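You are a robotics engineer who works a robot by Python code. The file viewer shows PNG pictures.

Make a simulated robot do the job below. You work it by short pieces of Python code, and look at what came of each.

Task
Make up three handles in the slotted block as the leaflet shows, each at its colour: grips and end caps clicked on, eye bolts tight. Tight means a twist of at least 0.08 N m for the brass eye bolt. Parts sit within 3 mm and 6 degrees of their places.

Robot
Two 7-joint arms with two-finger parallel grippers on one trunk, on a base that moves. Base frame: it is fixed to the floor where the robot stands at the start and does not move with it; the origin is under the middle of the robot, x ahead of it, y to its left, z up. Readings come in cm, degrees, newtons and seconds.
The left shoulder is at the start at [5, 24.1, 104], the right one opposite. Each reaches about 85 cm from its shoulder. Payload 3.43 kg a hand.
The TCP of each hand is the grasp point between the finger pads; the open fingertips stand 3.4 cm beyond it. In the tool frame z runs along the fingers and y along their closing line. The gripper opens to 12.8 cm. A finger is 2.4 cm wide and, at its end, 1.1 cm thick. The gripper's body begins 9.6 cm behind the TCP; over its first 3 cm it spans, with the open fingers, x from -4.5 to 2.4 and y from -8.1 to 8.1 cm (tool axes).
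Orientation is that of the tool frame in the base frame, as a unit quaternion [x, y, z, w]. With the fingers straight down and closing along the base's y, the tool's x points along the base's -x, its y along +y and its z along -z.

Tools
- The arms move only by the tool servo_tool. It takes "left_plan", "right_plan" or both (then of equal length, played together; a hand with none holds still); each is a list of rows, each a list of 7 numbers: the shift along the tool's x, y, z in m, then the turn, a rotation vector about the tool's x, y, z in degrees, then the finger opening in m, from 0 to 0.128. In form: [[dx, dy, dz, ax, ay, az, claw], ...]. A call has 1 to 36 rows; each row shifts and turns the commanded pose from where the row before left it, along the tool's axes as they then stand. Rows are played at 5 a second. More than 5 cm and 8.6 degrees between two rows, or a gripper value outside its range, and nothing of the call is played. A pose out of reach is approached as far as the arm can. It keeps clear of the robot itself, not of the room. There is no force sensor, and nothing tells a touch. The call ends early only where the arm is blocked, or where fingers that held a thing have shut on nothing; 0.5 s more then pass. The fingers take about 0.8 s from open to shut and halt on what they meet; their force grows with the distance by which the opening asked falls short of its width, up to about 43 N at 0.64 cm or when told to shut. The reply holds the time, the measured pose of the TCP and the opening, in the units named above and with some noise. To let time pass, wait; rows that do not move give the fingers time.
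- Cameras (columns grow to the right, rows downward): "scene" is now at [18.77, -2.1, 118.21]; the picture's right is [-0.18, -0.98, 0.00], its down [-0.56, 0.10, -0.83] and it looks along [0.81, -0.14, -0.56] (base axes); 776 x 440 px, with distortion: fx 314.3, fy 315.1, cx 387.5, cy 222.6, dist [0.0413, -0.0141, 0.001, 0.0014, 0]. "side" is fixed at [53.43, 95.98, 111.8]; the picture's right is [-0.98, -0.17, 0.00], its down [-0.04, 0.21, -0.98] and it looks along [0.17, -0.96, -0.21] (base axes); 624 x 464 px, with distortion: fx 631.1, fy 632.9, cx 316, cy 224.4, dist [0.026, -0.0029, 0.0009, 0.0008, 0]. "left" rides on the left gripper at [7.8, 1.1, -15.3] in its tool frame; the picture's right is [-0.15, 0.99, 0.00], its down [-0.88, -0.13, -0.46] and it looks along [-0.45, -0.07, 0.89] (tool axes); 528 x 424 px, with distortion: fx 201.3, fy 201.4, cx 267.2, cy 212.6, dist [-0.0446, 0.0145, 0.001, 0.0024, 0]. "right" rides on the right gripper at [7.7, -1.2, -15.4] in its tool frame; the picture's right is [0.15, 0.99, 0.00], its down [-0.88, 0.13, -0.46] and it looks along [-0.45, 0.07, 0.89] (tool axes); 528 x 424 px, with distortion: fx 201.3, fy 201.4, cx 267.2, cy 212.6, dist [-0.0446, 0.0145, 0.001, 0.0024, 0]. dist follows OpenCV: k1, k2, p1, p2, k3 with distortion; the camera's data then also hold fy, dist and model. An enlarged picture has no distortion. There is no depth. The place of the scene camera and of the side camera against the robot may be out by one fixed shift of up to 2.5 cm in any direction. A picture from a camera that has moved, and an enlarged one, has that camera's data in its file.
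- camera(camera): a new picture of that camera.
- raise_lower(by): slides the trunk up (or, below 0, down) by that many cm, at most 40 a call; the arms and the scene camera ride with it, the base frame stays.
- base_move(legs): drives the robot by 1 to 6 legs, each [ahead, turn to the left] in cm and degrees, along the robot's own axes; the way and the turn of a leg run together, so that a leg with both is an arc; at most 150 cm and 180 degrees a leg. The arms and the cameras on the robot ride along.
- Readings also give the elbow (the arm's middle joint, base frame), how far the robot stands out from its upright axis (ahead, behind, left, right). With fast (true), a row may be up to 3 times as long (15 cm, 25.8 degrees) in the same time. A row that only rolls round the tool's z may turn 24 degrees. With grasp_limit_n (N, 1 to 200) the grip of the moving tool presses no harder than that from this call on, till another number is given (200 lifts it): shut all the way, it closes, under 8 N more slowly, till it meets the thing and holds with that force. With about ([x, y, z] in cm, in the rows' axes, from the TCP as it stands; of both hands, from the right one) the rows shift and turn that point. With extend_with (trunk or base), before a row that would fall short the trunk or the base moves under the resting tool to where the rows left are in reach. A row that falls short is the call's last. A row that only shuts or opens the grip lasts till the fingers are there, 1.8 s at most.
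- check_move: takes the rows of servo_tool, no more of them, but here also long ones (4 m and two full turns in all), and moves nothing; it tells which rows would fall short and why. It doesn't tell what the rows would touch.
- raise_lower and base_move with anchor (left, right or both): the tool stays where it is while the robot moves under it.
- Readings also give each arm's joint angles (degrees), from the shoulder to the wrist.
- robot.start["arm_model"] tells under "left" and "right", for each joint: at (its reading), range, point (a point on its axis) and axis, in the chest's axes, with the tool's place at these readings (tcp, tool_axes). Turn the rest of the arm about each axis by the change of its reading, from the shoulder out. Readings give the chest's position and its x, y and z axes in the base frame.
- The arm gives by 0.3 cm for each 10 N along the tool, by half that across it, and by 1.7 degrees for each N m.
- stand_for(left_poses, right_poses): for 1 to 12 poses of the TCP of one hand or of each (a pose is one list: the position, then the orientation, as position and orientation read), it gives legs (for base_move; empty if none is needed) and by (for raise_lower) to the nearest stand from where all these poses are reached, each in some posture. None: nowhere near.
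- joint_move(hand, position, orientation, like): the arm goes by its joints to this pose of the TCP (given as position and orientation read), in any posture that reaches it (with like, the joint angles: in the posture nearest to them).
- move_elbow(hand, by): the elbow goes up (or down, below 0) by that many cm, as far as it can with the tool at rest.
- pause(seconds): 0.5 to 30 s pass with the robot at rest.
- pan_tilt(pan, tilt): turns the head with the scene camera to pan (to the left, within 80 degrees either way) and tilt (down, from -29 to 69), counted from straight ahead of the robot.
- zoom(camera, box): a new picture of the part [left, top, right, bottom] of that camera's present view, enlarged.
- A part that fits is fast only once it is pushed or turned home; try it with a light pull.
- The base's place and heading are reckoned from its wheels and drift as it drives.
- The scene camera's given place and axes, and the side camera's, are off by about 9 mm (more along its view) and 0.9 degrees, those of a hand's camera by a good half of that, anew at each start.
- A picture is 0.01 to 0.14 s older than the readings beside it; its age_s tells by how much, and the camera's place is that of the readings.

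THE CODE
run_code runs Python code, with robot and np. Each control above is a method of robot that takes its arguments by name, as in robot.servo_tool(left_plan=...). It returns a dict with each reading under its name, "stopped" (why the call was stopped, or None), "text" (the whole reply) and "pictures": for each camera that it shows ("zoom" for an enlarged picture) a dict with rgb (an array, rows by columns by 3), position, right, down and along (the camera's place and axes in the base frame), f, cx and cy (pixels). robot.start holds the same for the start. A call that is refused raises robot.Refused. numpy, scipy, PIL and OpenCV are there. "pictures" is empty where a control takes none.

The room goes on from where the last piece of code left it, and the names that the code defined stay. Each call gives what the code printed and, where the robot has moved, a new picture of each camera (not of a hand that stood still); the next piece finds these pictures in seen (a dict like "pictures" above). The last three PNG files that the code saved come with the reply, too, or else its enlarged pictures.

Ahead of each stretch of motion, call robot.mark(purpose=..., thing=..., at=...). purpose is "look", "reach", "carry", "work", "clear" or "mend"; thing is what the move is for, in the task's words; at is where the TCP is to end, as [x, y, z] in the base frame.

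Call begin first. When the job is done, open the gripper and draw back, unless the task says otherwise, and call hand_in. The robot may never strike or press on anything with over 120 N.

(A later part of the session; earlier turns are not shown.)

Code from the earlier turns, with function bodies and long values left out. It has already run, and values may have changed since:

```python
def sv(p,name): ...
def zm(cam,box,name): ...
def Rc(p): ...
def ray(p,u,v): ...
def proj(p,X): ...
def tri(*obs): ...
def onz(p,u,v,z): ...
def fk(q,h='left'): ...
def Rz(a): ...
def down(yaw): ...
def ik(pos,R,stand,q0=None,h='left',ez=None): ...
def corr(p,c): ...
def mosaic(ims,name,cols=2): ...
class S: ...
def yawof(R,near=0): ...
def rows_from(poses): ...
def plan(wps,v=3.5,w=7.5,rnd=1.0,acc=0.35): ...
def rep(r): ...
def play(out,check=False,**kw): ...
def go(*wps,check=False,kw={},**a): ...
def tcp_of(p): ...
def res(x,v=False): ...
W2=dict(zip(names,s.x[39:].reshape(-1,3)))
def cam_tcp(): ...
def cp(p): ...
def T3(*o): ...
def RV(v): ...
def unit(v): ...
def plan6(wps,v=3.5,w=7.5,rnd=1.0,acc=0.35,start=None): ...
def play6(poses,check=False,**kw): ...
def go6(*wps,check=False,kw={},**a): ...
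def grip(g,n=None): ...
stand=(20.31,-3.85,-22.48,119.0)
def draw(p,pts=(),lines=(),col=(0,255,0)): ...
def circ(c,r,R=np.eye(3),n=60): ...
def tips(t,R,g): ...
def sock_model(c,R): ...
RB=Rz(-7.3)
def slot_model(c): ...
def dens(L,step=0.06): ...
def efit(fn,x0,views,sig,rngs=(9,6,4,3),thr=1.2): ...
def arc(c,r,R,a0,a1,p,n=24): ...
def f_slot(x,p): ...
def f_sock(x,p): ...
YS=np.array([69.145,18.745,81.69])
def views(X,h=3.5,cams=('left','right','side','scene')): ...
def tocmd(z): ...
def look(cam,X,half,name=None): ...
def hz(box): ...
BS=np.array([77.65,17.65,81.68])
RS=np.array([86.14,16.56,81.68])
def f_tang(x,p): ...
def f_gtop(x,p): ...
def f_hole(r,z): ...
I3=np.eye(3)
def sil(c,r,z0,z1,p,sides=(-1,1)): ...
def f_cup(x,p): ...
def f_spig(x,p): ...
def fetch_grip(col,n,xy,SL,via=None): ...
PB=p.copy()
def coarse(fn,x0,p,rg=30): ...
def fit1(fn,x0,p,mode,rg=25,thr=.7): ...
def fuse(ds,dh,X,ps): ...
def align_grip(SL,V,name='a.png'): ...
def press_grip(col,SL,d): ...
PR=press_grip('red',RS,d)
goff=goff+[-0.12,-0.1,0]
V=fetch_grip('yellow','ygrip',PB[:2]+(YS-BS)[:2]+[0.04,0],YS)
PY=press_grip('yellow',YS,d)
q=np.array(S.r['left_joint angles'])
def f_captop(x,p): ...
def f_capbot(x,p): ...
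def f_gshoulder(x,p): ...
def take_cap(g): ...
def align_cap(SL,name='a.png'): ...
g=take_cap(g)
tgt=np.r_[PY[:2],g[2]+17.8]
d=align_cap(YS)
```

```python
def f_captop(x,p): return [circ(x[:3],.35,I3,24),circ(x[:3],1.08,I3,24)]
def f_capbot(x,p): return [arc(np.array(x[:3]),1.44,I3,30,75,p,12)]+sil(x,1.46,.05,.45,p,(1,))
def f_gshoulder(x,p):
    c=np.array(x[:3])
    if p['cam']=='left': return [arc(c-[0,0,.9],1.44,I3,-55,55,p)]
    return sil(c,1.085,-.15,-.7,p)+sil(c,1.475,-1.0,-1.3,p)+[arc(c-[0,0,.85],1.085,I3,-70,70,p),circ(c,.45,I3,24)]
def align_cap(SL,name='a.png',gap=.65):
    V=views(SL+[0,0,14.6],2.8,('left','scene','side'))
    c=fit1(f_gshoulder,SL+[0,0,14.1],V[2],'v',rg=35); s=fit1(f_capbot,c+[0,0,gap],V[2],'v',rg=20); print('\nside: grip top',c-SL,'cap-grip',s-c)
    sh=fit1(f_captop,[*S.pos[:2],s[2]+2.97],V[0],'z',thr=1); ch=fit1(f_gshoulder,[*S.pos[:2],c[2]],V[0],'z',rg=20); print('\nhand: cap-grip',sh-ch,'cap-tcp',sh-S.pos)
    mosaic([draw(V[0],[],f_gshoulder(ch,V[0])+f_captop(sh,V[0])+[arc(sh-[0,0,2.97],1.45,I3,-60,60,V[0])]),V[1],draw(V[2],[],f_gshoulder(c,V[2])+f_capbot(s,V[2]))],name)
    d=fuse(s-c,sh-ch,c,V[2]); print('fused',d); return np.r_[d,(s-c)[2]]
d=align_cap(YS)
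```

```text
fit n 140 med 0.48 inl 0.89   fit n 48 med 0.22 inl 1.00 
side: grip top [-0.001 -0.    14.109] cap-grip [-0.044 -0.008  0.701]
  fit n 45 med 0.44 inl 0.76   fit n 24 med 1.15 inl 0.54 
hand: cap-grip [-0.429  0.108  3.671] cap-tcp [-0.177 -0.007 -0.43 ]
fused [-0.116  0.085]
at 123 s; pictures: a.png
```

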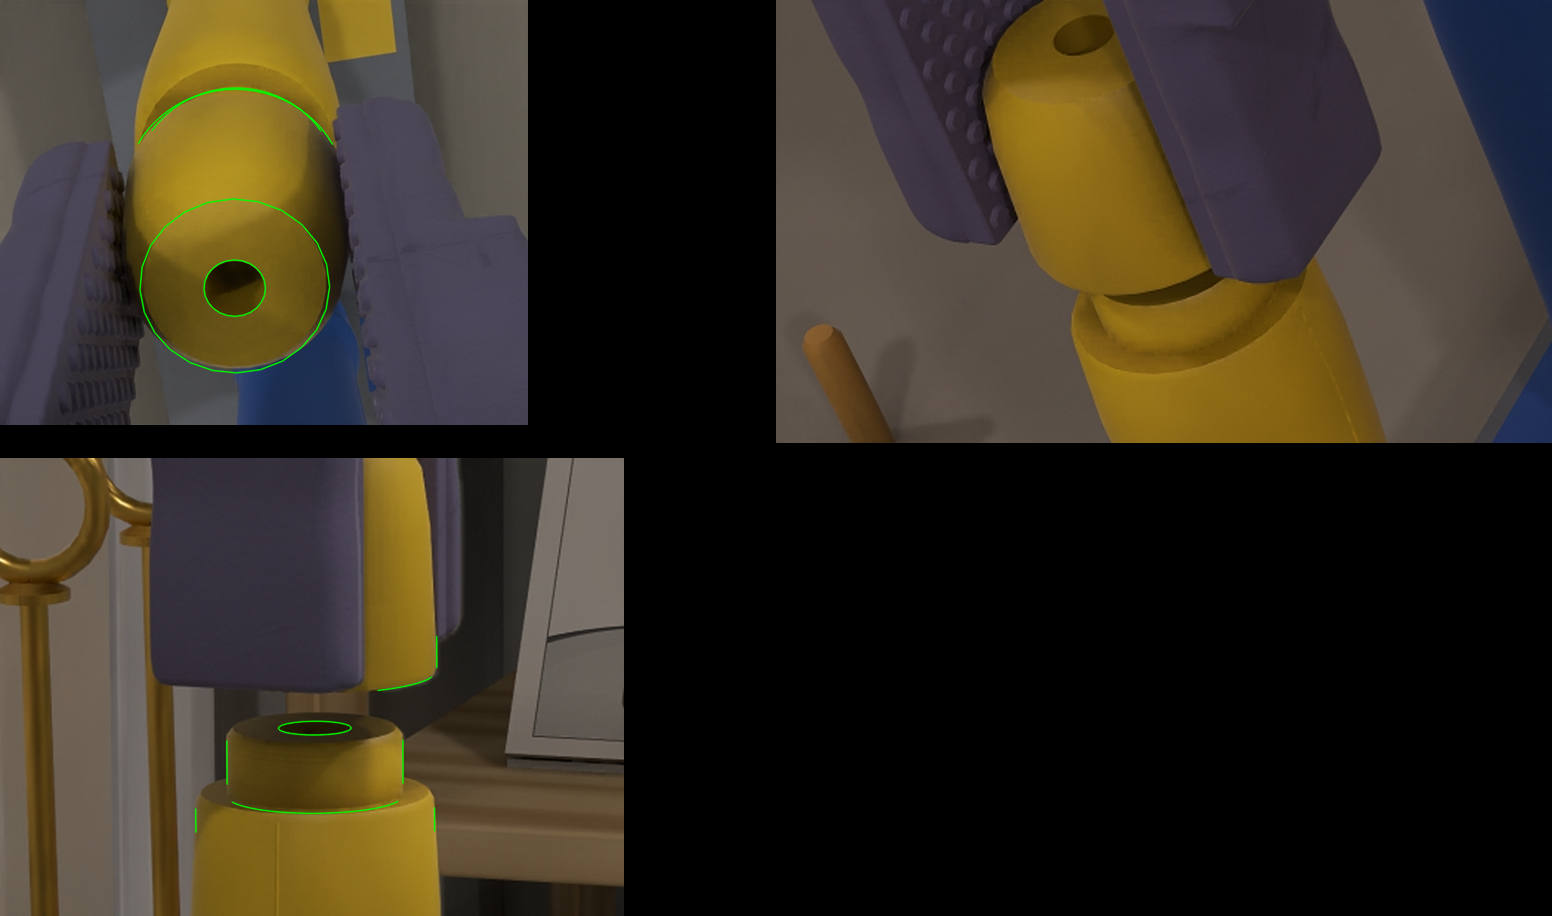

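```python
def align_cap(SL,name='a.png',gap=.6):
    V=views(SL+[0,0,14.6],2.8,('left','scene','side'))
    c=fit1(f_gshoulder,SL+[0,0,14.1],V[2],'v',rg=35); s=fit1(f_capbot,c+[0,0,gap],V[2],'v',rg=20); print('\nside: grip top',c-SL,'cap-grip',s-c)
    zc=S.pos[2]-0.7
    sh=fit1(f_captop,[*S.pos[:2],zc],V[0],'z',thr=1); ch=fit1(f_gshoulder,[*S.pos[:2],zc-2.97-(s-c)[2]],V[0],'z',rg=13); print('\nhand: cap-grip',sh-ch,'cap-tcp',sh-S.pos)
    mosaic([draw(V[0],[],f_gshoulder(ch,V[0])+f_captop(sh,V[0])+[arc(sh-[0,0,2.97],1.45,I3,-60,60,V[0])]),V[1],draw(V[2],[],f_gshoulder(c,V[2])+f_capbot(s,V[2]))],name)
    d=fuse(s-c,sh-ch,c,V[2]); print('fused',d); return np.r_[d,(s-c)[2]]
d=align_cap(YS,'b.png'); assert np.linalg.norm(d[:2]-[-0.05,-0.015])<0.05
def press_cap(col,SL,d):
    p=S.pos-[d[0],d[1],0]; zh=p[2]-d[2]-0.83
    robot.mark(purpose='work',thing=col+' end cap',at=[p[0],p[1],zh])
    go6((p+[0,0,-0.25],S.R,0),([p[0],p[1],zh-0.9],S.R,0),v=0.42,rnd=0.05)
    K=[look('side',SL+[0,0,14.2],2.5),look('side',SL+[0,0,1.8],2.5)]
    go6(([p[0],p[1],zh+0.35],S.R,0),v=0.6)
    K+=[look('side',SL+[0,0,14.2],2.5),look('side',SL+[0,0,1.8],2.5)]
    mosaic(K,'a.png'); return np.array([p[0],p[1],zh])
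CY=press_cap('yellow',YS,d)
```

```text
fit n 139 med 0.50 inl 0.90   fit n 48 med 0.22 inl 1.00 
side: grip top [-0.001 -0.    14.109] cap-grip [-0.043 -0.008  0.701]
  fit n 47 med 0.47 inl 0.70   fit n 24 med 0.19 inl 1.00 
hand: cap-grip [-0.064 -0.012  3.671] cap-tcp [-0.064 -0.039 -0.7  ]
fused [-0.046 -0.013]
t 124.4 pos [69.17 18.32 98.67] err [ 0.15 -0.24  1.2 ] yaw -7.45/-7.25 tilt [0.69 0.07] gap 2.76 j [101, 83, -97, 118, -87, 93, -130] el [51.0, 42.0, 121.0] ch 119.3 
t 125.7 pos [69.11 18.4  98.98] err [ 0.09 -0.16  0.26] yaw -7.45/-7.25 tilt [ 0.23 -0.01] gap 2.76 j [102, 83, -96, 118, -86, 94, -130] el [51.0, 43.0, 120.0] ch 119.36
at 126 s; pictures: scene, left, side, b.png, a.png
```

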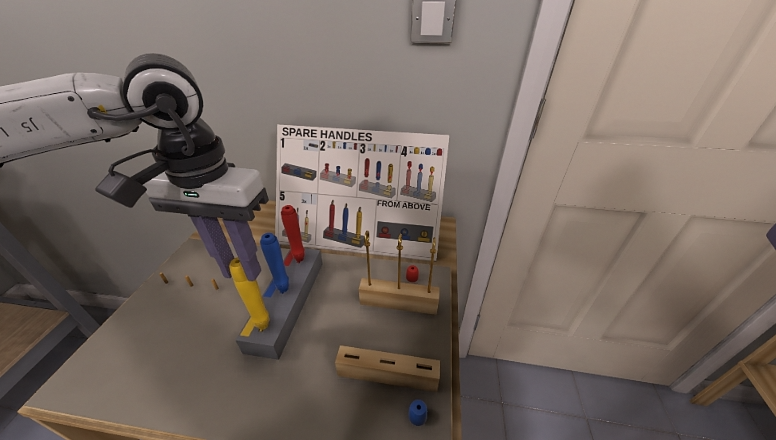

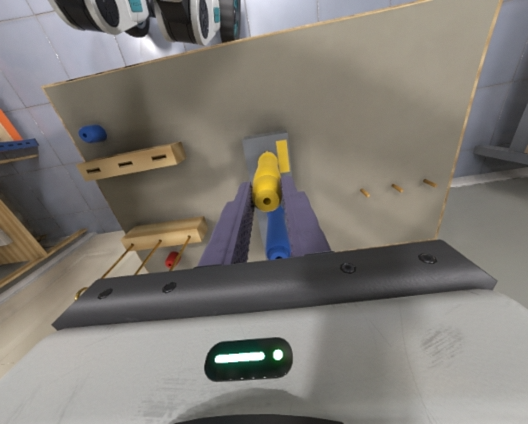

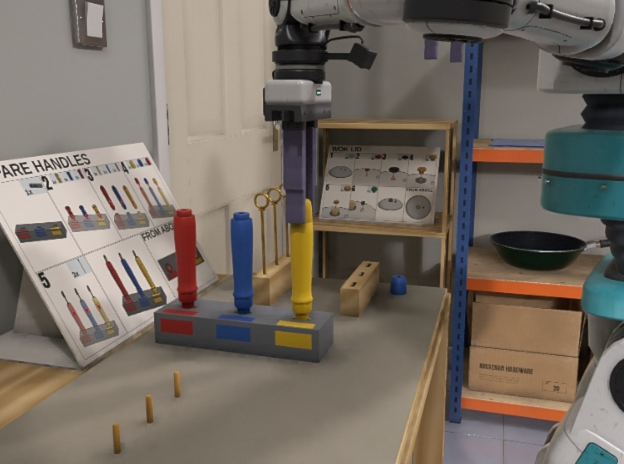

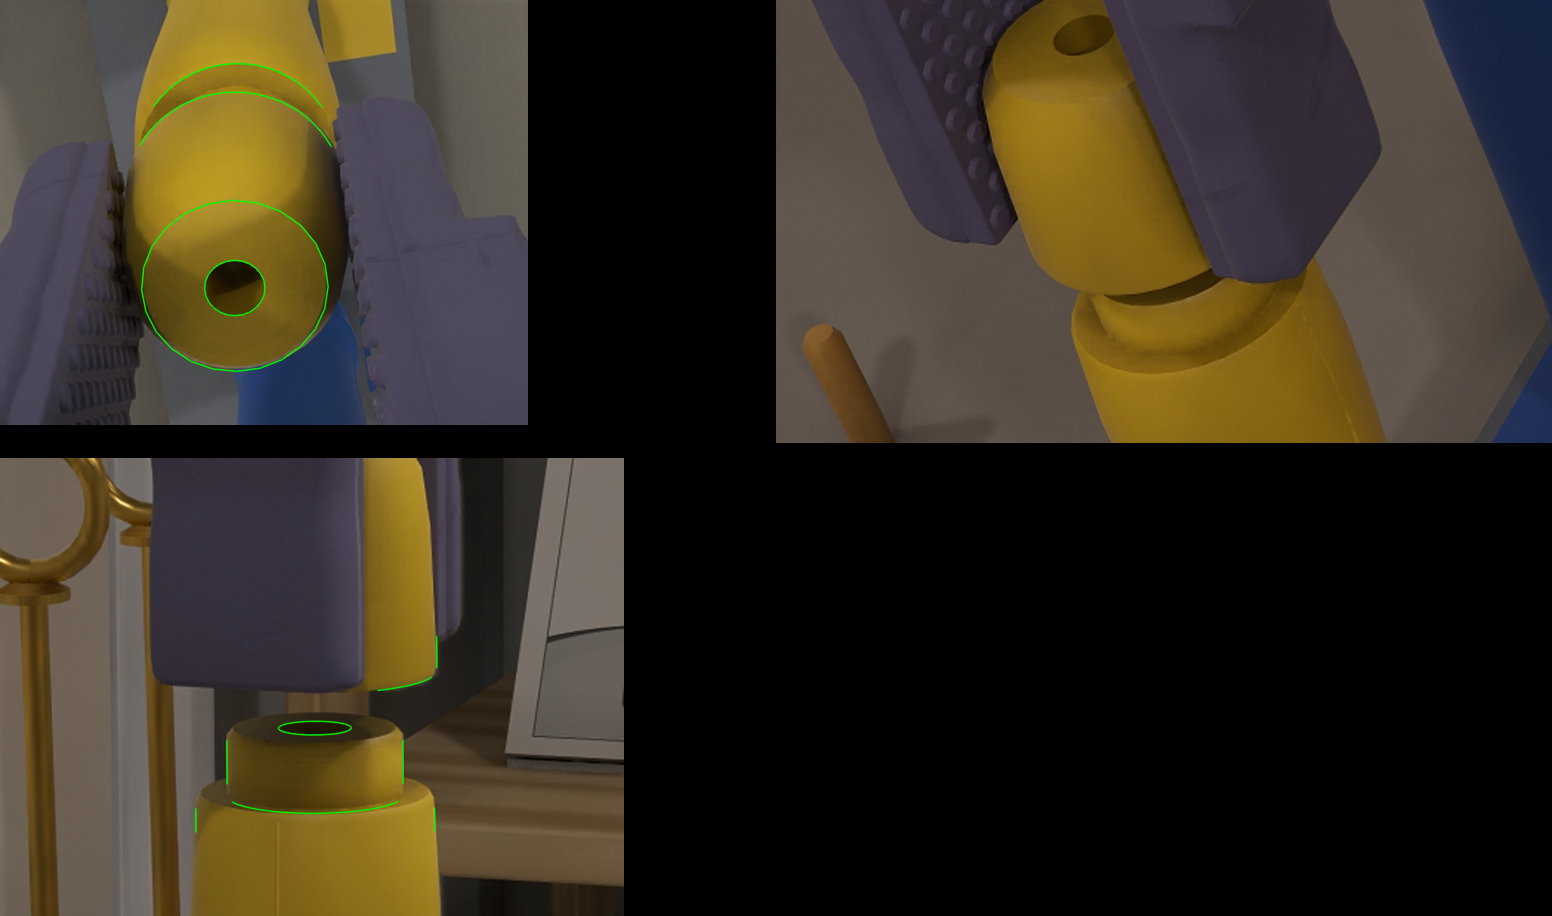

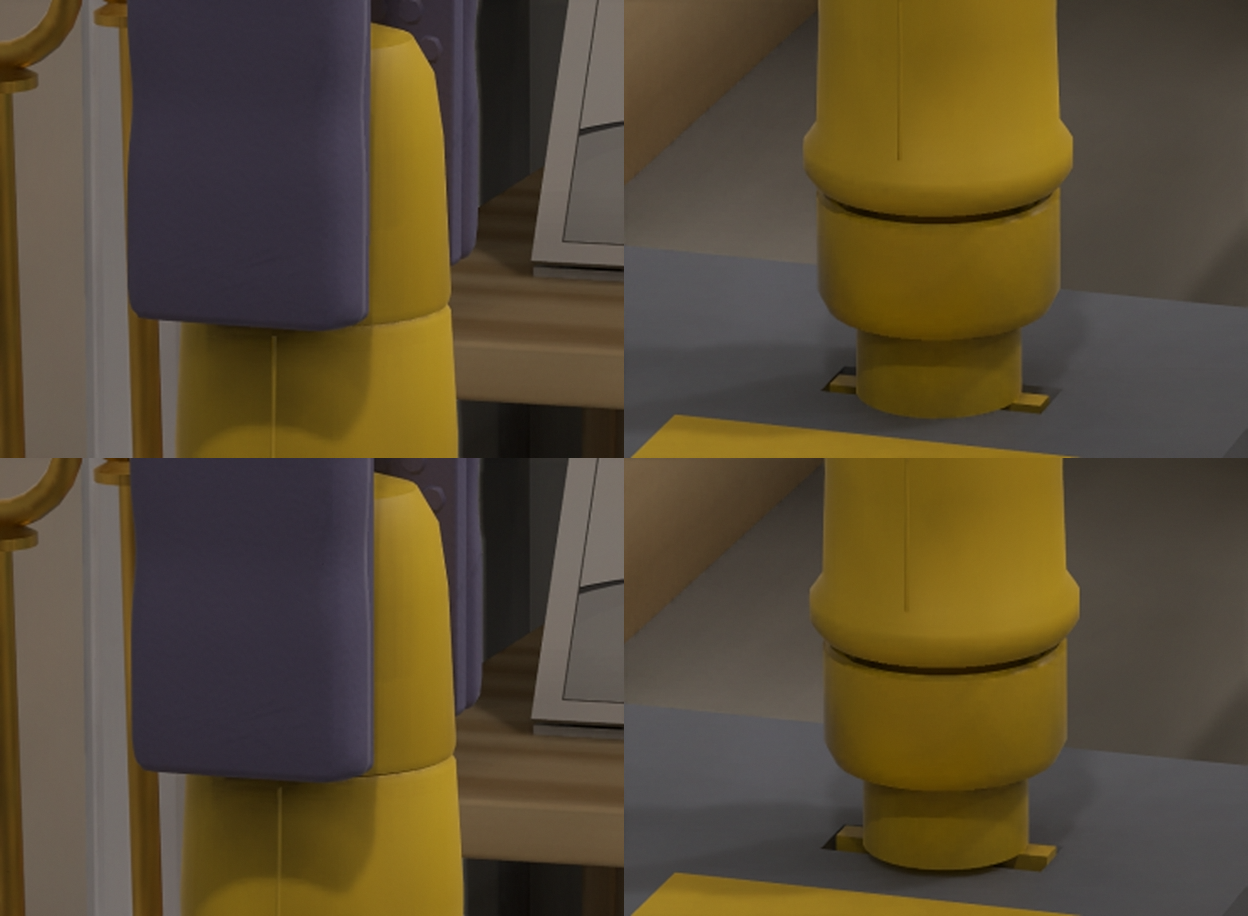

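```python
go6((CY+[0,0,0.0],S.R,0),v=0.5)
robot.mark(purpose='clear',thing='yellow end cap',at=list(CY+RB@[-4,0,1]))
grip(4.8)
g=W2['bcap']+[-0.05,-0.02,0]; g[2]=80.85
robot.mark(purpose='reach',thing='blue end cap',at=list(g))
go6((S.pos+RB@[-4.5,0,1.5],S.R,4.8),(g+[0,0,8.5],S.R,4.8),(g+[0,0,3.2],S.R,4.8),v=3.5,rnd=0.7)
g=take_cap(g)
tgt=np.r_[PB[:2]+[0.04,0.01],g[2]+17.7]
robot.mark(purpose='carry',thing='blue end cap',at=list(tgt))
go6((g+[0,0,7],S.R,0,2.5),([70,6,102],S.R,0),(tgt+[0,0,3.4],S.R,0),(tgt+[0,0,1.3],S.R,0),v=3.3,rnd=0.6)
d=align_cap(BS)
```

```text
t 126.6 pos [69.08 18.48 98.76] err [ 0.06 -0.08  0.39] yaw -7.45/-7.25 tilt [ 0.23 -0.01] gap 2.76 j [101, 83, -96, 117, -87, 93, -130] el [51.0, 42.0, 120.0] ch 119.38 
t 127.4 pos [69.   18.54 98.57] err [-0.02 -0.02  0.2 ] yaw -7.45/-7.25 tilt [ 0.23 -0.01] gap 4.8 j [101, 83, -96, 118, -87, 93, -130] el [51.0, 42.0, 120.0] ch 119.37 
t 130.9 pos [57.14 -9.28 84.25] err [ 0.1  -0.19  0.2 ] yaw -7.45/-7.25 tilt [0.12 0.11] gap 4.8 j [83, 30, -106, 114, -104, 76, -78] el [65.0, 18.0, 115.0] ch 119.54 
  fit n 38 med 0.23 inl 0.79 cap [57.02  -9.073 80.15 ] [-0.018  0.019]
t 132.2 pos [57.04 -9.14 80.99] err [ 0.02 -0.07  0.14] yaw -7.45/-7.25 tilt [0.13 0.22] gap 4.47 j [80, 29, -108, 112, -107, 73, -78] el [65.0, 18.0, 114.0] ch 119.54 
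t 133.2 pos [57.04 -9.13 80.99] err [ 0.02 -0.06  0.14] yaw -7.34/-7.25 tilt [0.02 0.34] gap 2.79 j [80, 29, -108, 111, -107, 73, -78] el [65.0, 18.0, 114.0] ch 119.54 
t 137.3 pos [ 77.42  17.32 100.04] err [-0.02 -0.19  0.19] yaw -7.34/-7.25 tilt [ 0.11 -0.01] gap 2.79 j [97, 71, -91, 97, -87, 95, -139] el [56.0, 38.0, 121.0] ch 119.54 
  fit n 142 med 0.41 inl 0.93   fit n 48 med 0.23 inl 1.00 
side: grip top [-0.068 -0.02  14.097] cap-grip [0.139 0.041 0.543]
  fit n 45 med 0.19 inl 0.67   fit n 24 med 0.27 inl 1.00 
hand: cap-grip [ 0.131 -0.084  3.513] cap-tcp [ 0.062 -0.03  -0.7  ]
fused [ 0.169 -0.087]
at 137 s; pictures: scene, left, side, b.png, a.png
```

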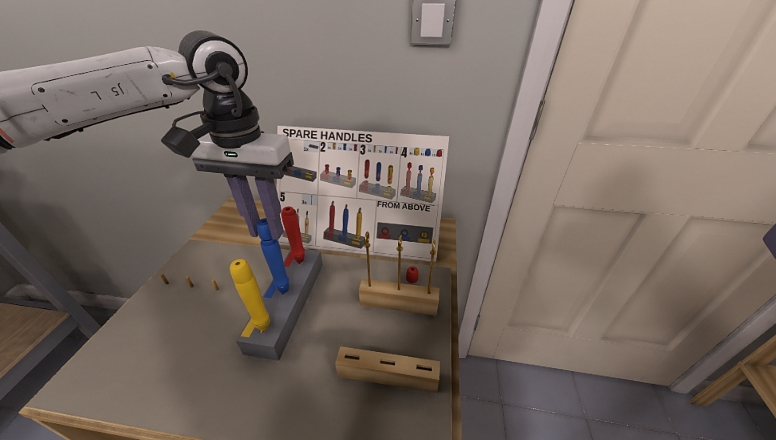

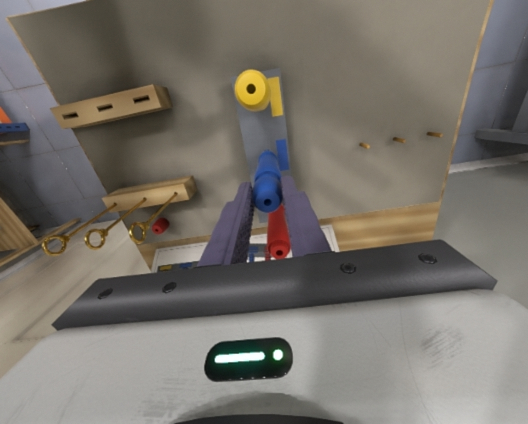

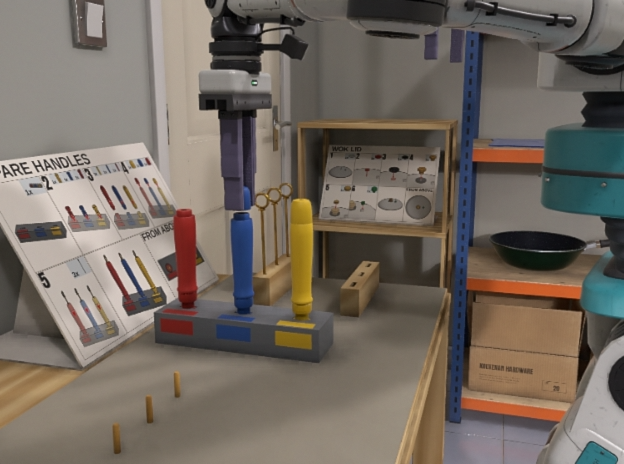

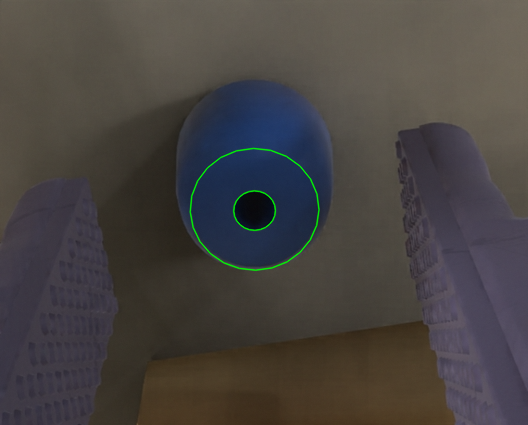

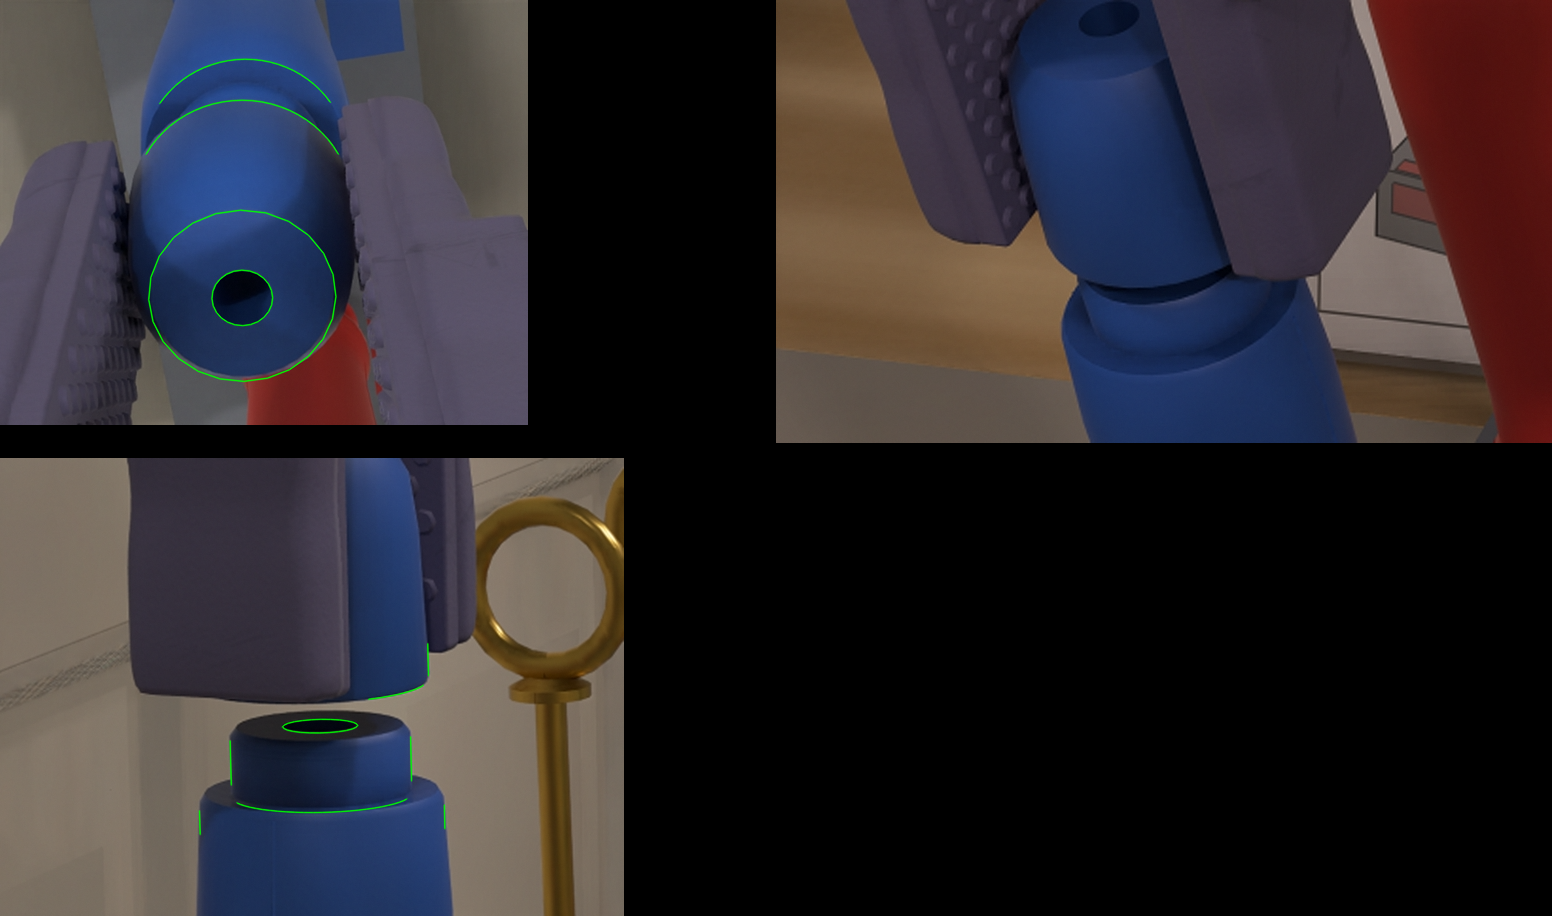

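```python
def press_cap(col,SL,d):
    p=S.pos-[d[0],d[1],0]; zh=p[2]-d[2]-0.8
    robot.mark(purpose='work',thing=col+' end cap',at=[p[0],p[1],zh])
    go6((p+[0,0,-0.2],S.R,0),([p[0],p[1],zh-0.85],S.R,0),v=0.42,rnd=0.05)
    K=[look('side',SL+[0,0,14.2],2.5),look('side',SL+[0,0,1.8],2.5)]
    go6(([p[0],p[1],zh+0.45],S.R,0),v=0.6)
    K+=[look('side',SL+[0,0,14.2],2.5),look('side',SL+[0,0,1.8],2.5)]
    mosaic(K,'a.png'); return np.array([p[0],p[1],zh])
CB=press_cap('blue',BS,d*[0.93,1,1])
mosaic([look('left',[83,-7,86],12),look('right',[84,-7,86],12),look('side',[86,-7,90],14),look('scene',[84,-7,88],12)],'b.png')
```

```text
t 139.2 pos [77.4  17.34 98.63] err [ 0.12 -0.26  0.97] yaw -7.22/-7.25 tilt [0.47 0.2 ] gap 2.79 j [95, 71, -92, 97, -88, 93, -138] el [56.0, 38.0, 120.0] ch 119.6 
t 140.4 pos [77.44 17.42 98.92] err [ 0.16 -0.18 -0.04] yaw -7.34/-7.25 tilt [0.12 0.11] gap 2.79 j [95, 71, -91, 97, -88, 94, -139] el [56.0, 38.0, 120.0] ch 119.59
at 140 s; pictures: scene, left, side, a.png, b.png
```

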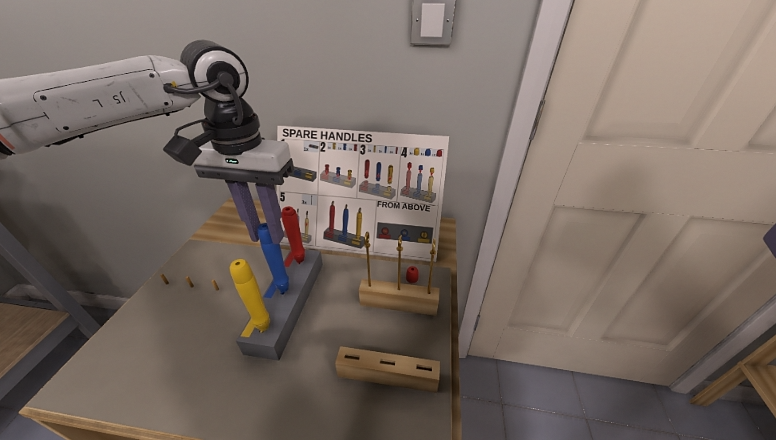

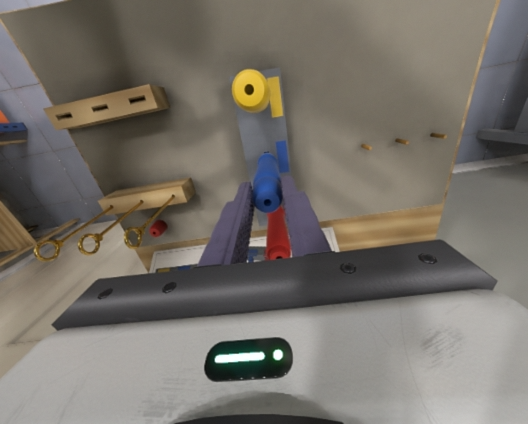

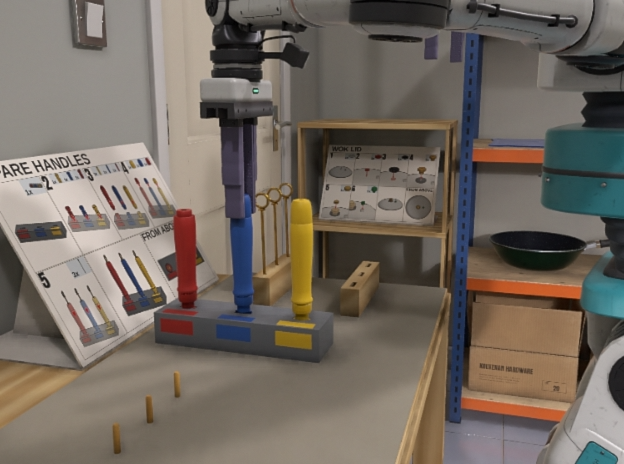

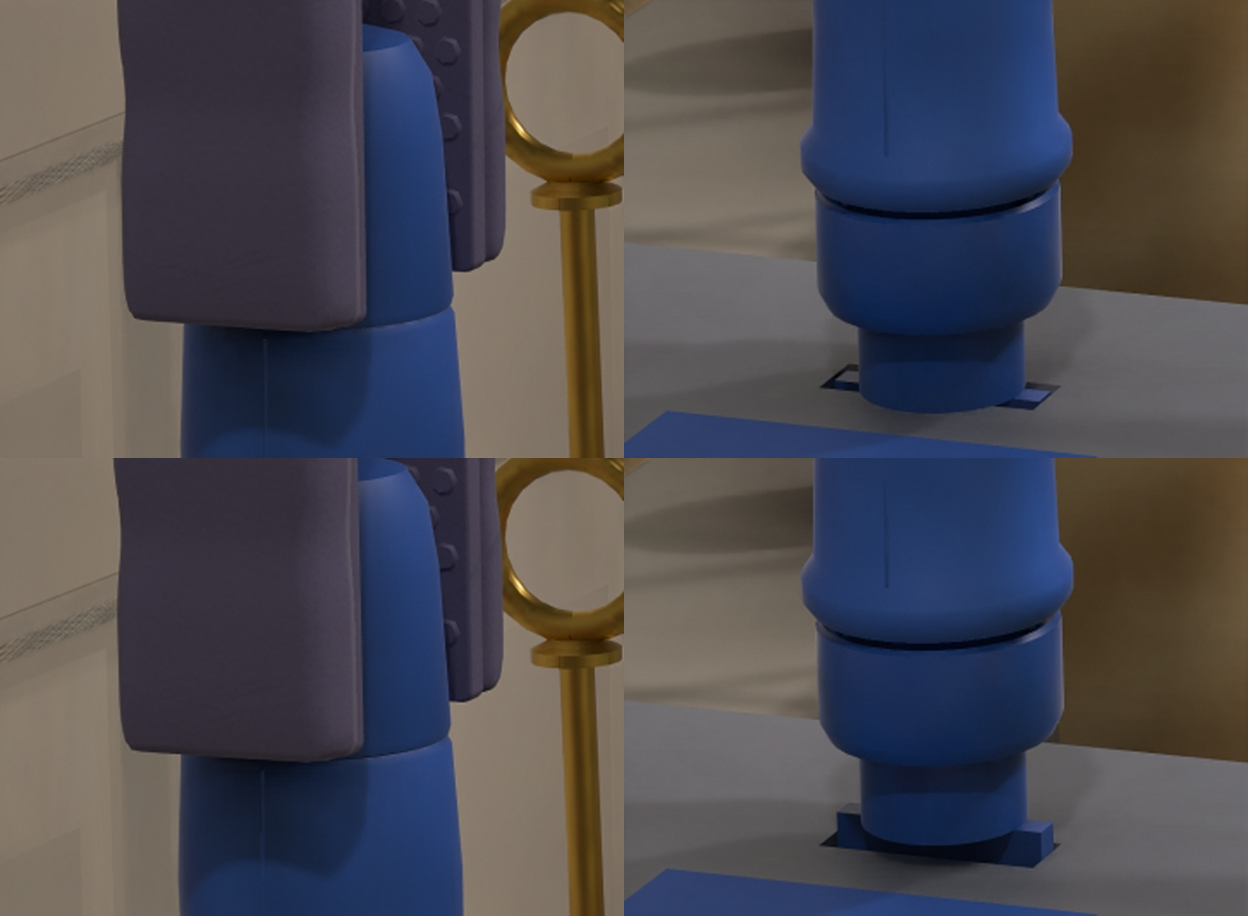

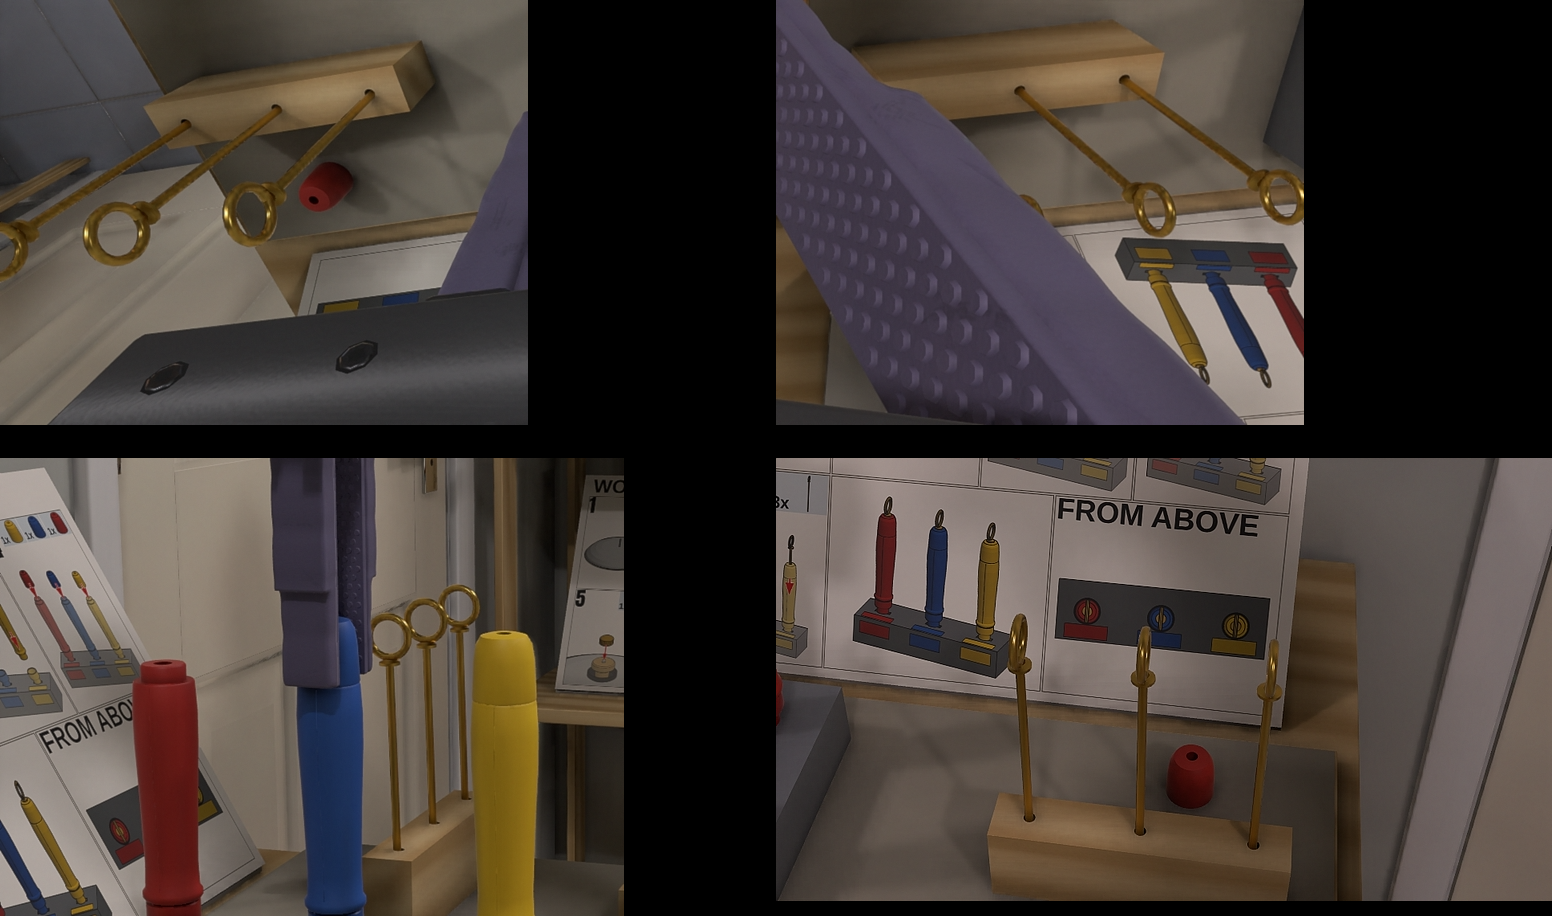

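```python
go6((CB+[0,0,0.05],S.R,0),v=0.5)
robot.mark(purpose='clear',thing='blue end cap',at=list(CB+[0,0,5]))
grip(4.8)
g=W2['rcap']+[-0.15,0.05,0]; g[2]=80.85
robot.mark(purpose='reach',thing='red end cap',at=list(g))
wp=[(S.pos+[0,0,5],S.R,4.8),([82,4,103.5],down(83),4.8),(g+[0.5,0,20],down(173.3),4.8),(g+[0.5,0,8],down(173.3),4.8)]
go6(*wp,(g,down(173.3),4.8),v=3.5,w=8.4,rnd=0.7,check=True)
go6(*wp,v=3.5,w=8.4,rnd=0.7)
mosaic([look('side',[82,-7,97],6),look('scene',[82,-7,96],8),look('left',W2['rcap'],6),look('right',[82,-7,96],8)],'a.png')
```

```text
t 141.2 pos [77.38 17.27 98.69] err [ 0.1  -0.33  0.13] yaw -7.45/-7.25 tilt [ 0.23 -0.01] gap 2.79 j [95, 71, -91, 97, -88, 93, -139] el [56.0, 38.0, 121.0] ch 119.59 
t 142.0 pos [77.37 17.28 98.69] err [ 0.09 -0.32  0.13] yaw -7.34/-7.25 tilt [ 0.23 -0.01] gap 4.77 j [95, 71, -91, 97, -88, 93, -139] el [56.0, 38.0, 121.0] ch 119.59 
31 every row is in reach
t 148.2 pos [86.02 -8.81 89.06] err [ 0.09 -0.    0.21] yaw 173.23/173.30 tilt [-0.12 -0.11] gap 4.77 j [85, 17, -96, 43, -88, 82, 41] el [65.0, 12.0, 117.0] ch 119.56
at 148 s; pictures: scene, left, side, a.png
```

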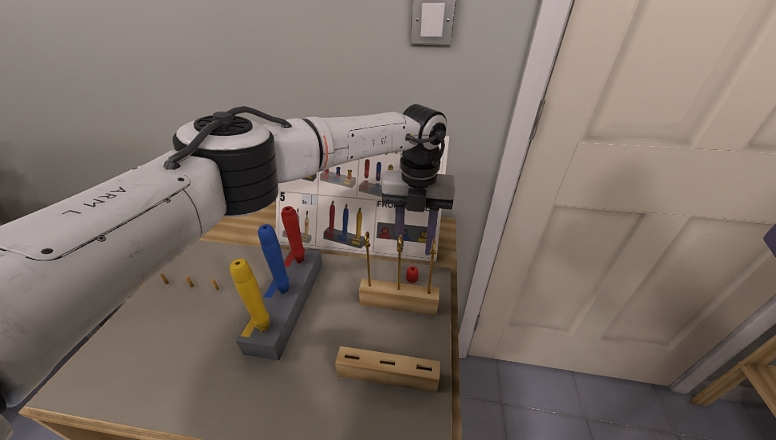

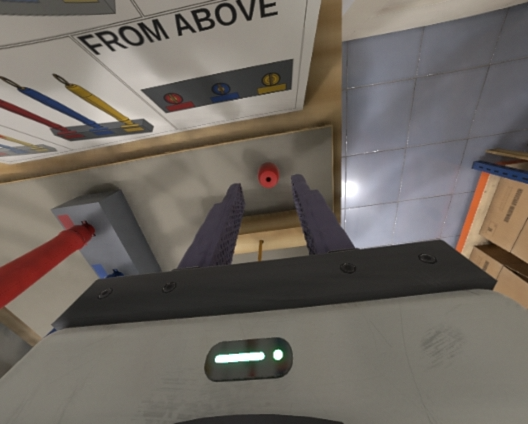

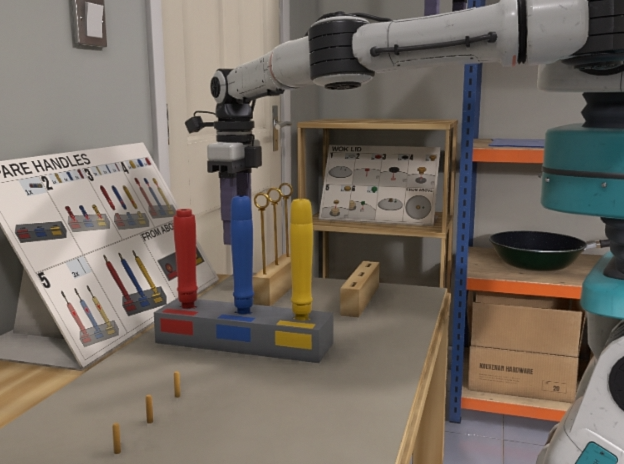

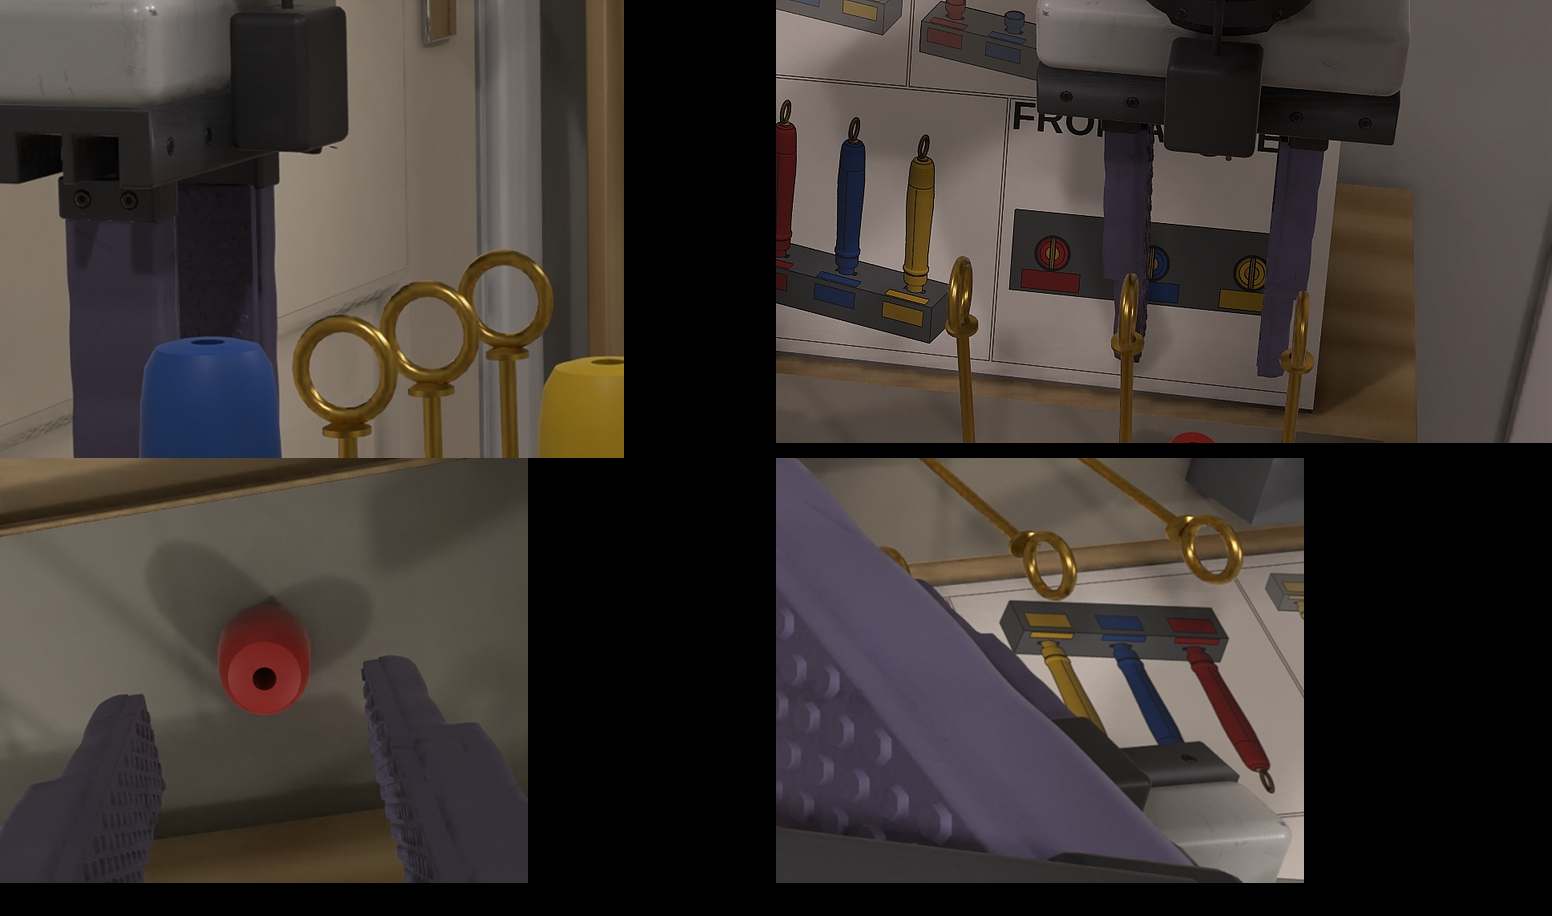

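```python
g=take_cap(g)
tgt=np.r_[PR[:2]+[-0.04,0.0],g[2]+17.7]
robot.mark(purpose='carry',thing='red end cap',at=list(tgt))
go6((g+[0.3,0,9],S.R,0,2.5),([86,6,102],S.R,0),(tgt+[0,0,3.4],S.R,0),(tgt+[0,0,1.3],S.R,0),v=3.3,rnd=0.6)
d=align_cap(RS)
```

```text
fit n 47 med 0.31 inl 0.77 cap [85.357 -8.746 80.15 ] [-0.072  0.062]
t 150.1 pos [85.48 -9.01 80.95] err [ 0.12 -0.26  0.1 ] yaw 173.35/173.30 tilt [0.01 0.11] gap 4.46 j [77, 14, -97, 36, -90, 74, 39] el [64.0, 10.0, 113.0] ch 119.56 
t 150.9 pos [85.59 -8.91 80.97] err [ 0.23 -0.16  0.12] yaw 173.35/173.30 tilt [0.12 0.11] gap 2.78 j [77, 14, -97, 36, -90, 74, 39] el [64.0, 10.0, 113.0] ch 119.56 
t 154.5 pos [ 85.79  16.43 100.02] err [-0.07 -0.13  0.17] yaw 173.35/173.30 tilt [0.12 0.11] gap 2.78 j [98, 57, -95, 71, -87, 93, 30] el [60.0, 32.0, 122.0] ch 119.61 
  fit n 142 med 0.52 inl 0.85   fit n 48 med 0.21 inl 1.00 
side: grip top [ 0.011  0.004 14.081] cap-grip [0.033 0.013 0.576]
  fit n 47 med 0.37 inl 0.70   fit n 24 med 0.18 inl 1.00 
hand: cap-grip [0.051 0.089 3.546] cap-tcp [-0.081  0.076 -0.7  ]
fused [0.01  0.091]
at 155 s; pictures: scene, left, side, b.png, a.png
```

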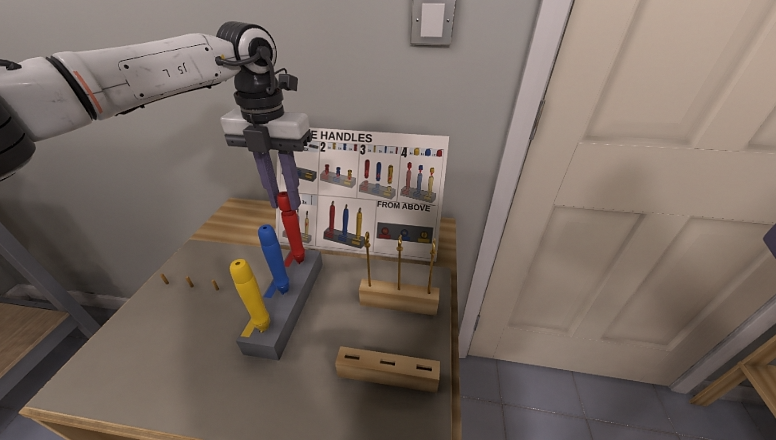

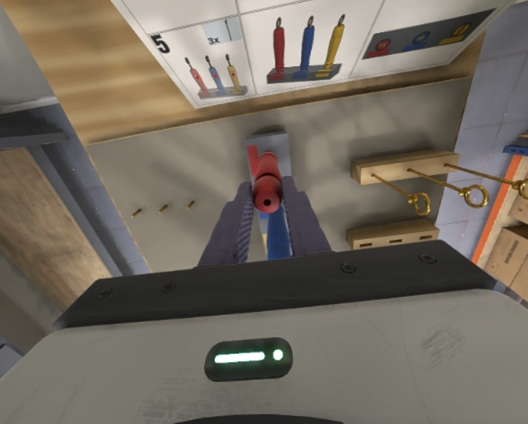

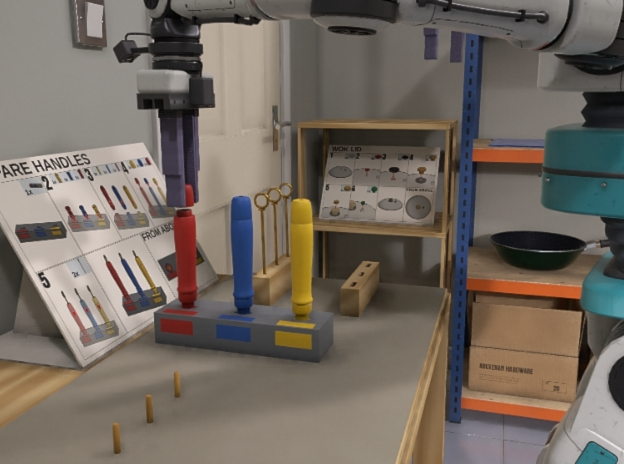

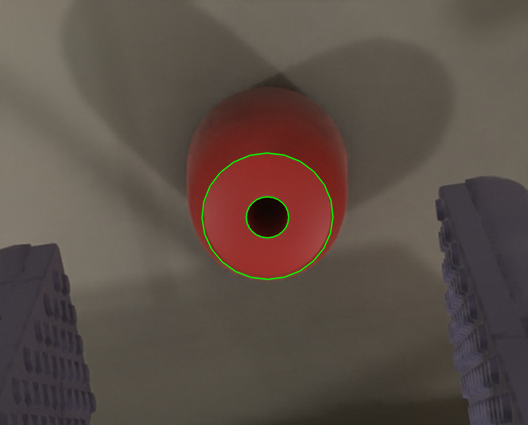

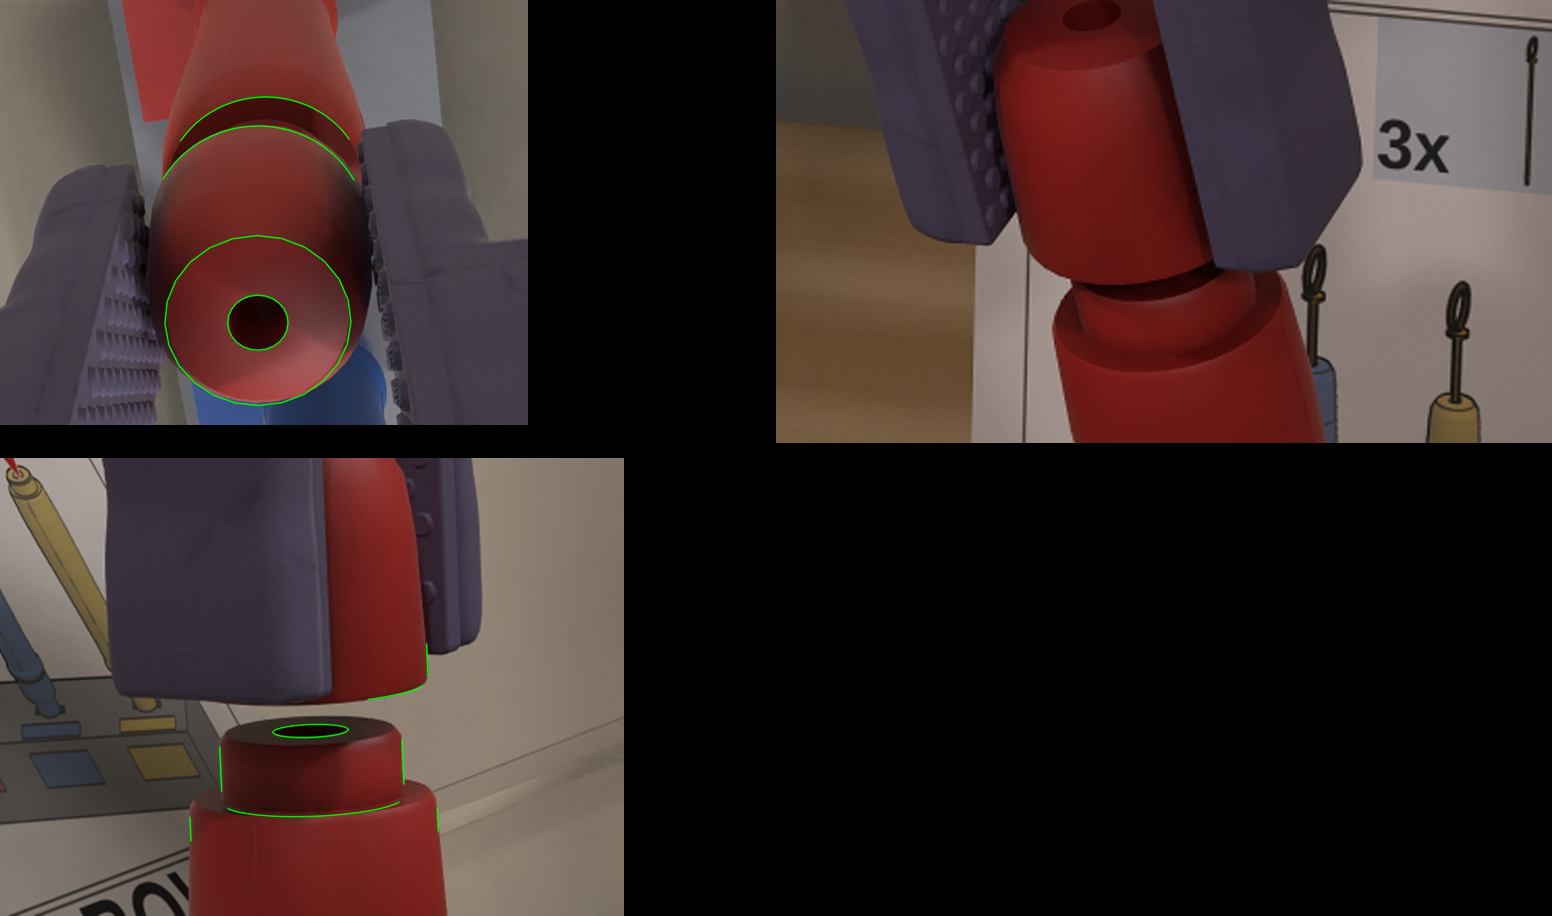

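```python
CR=press_cap('red',RS,d)
V=[look('left',W2['col1']+[0,0,1],3),look('scene',W2['col1']+[0,0,1],3),look('side',W2['col1']+[0,0,1],3),look('side',W2['h1']+[0,0,1],3)]
mosaic(V,'b.png')
```

```text
t 156.3 pos [85.87 16.1  99.26] err [ 0.03 -0.37  1.64] yaw 173.24/173.30 tilt [0.82 0.3 ] gap 2.81 j [97, 57, -95, 72, -88, 92, 30] el [61.0, 33.0, 122.0] ch 119.66 
t 157.4 pos [85.82 16.35 99.38] err [-0.02 -0.12  0.46] yaw 173.23/173.30 tilt [ 0.23 -0.01] gap 2.81 j [97, 57, -94, 72, -87, 92, 30] el [60.0, 33.0, 122.0] ch 119.54
at 157 s; pictures: scene, left, side, a.png, b.png
```

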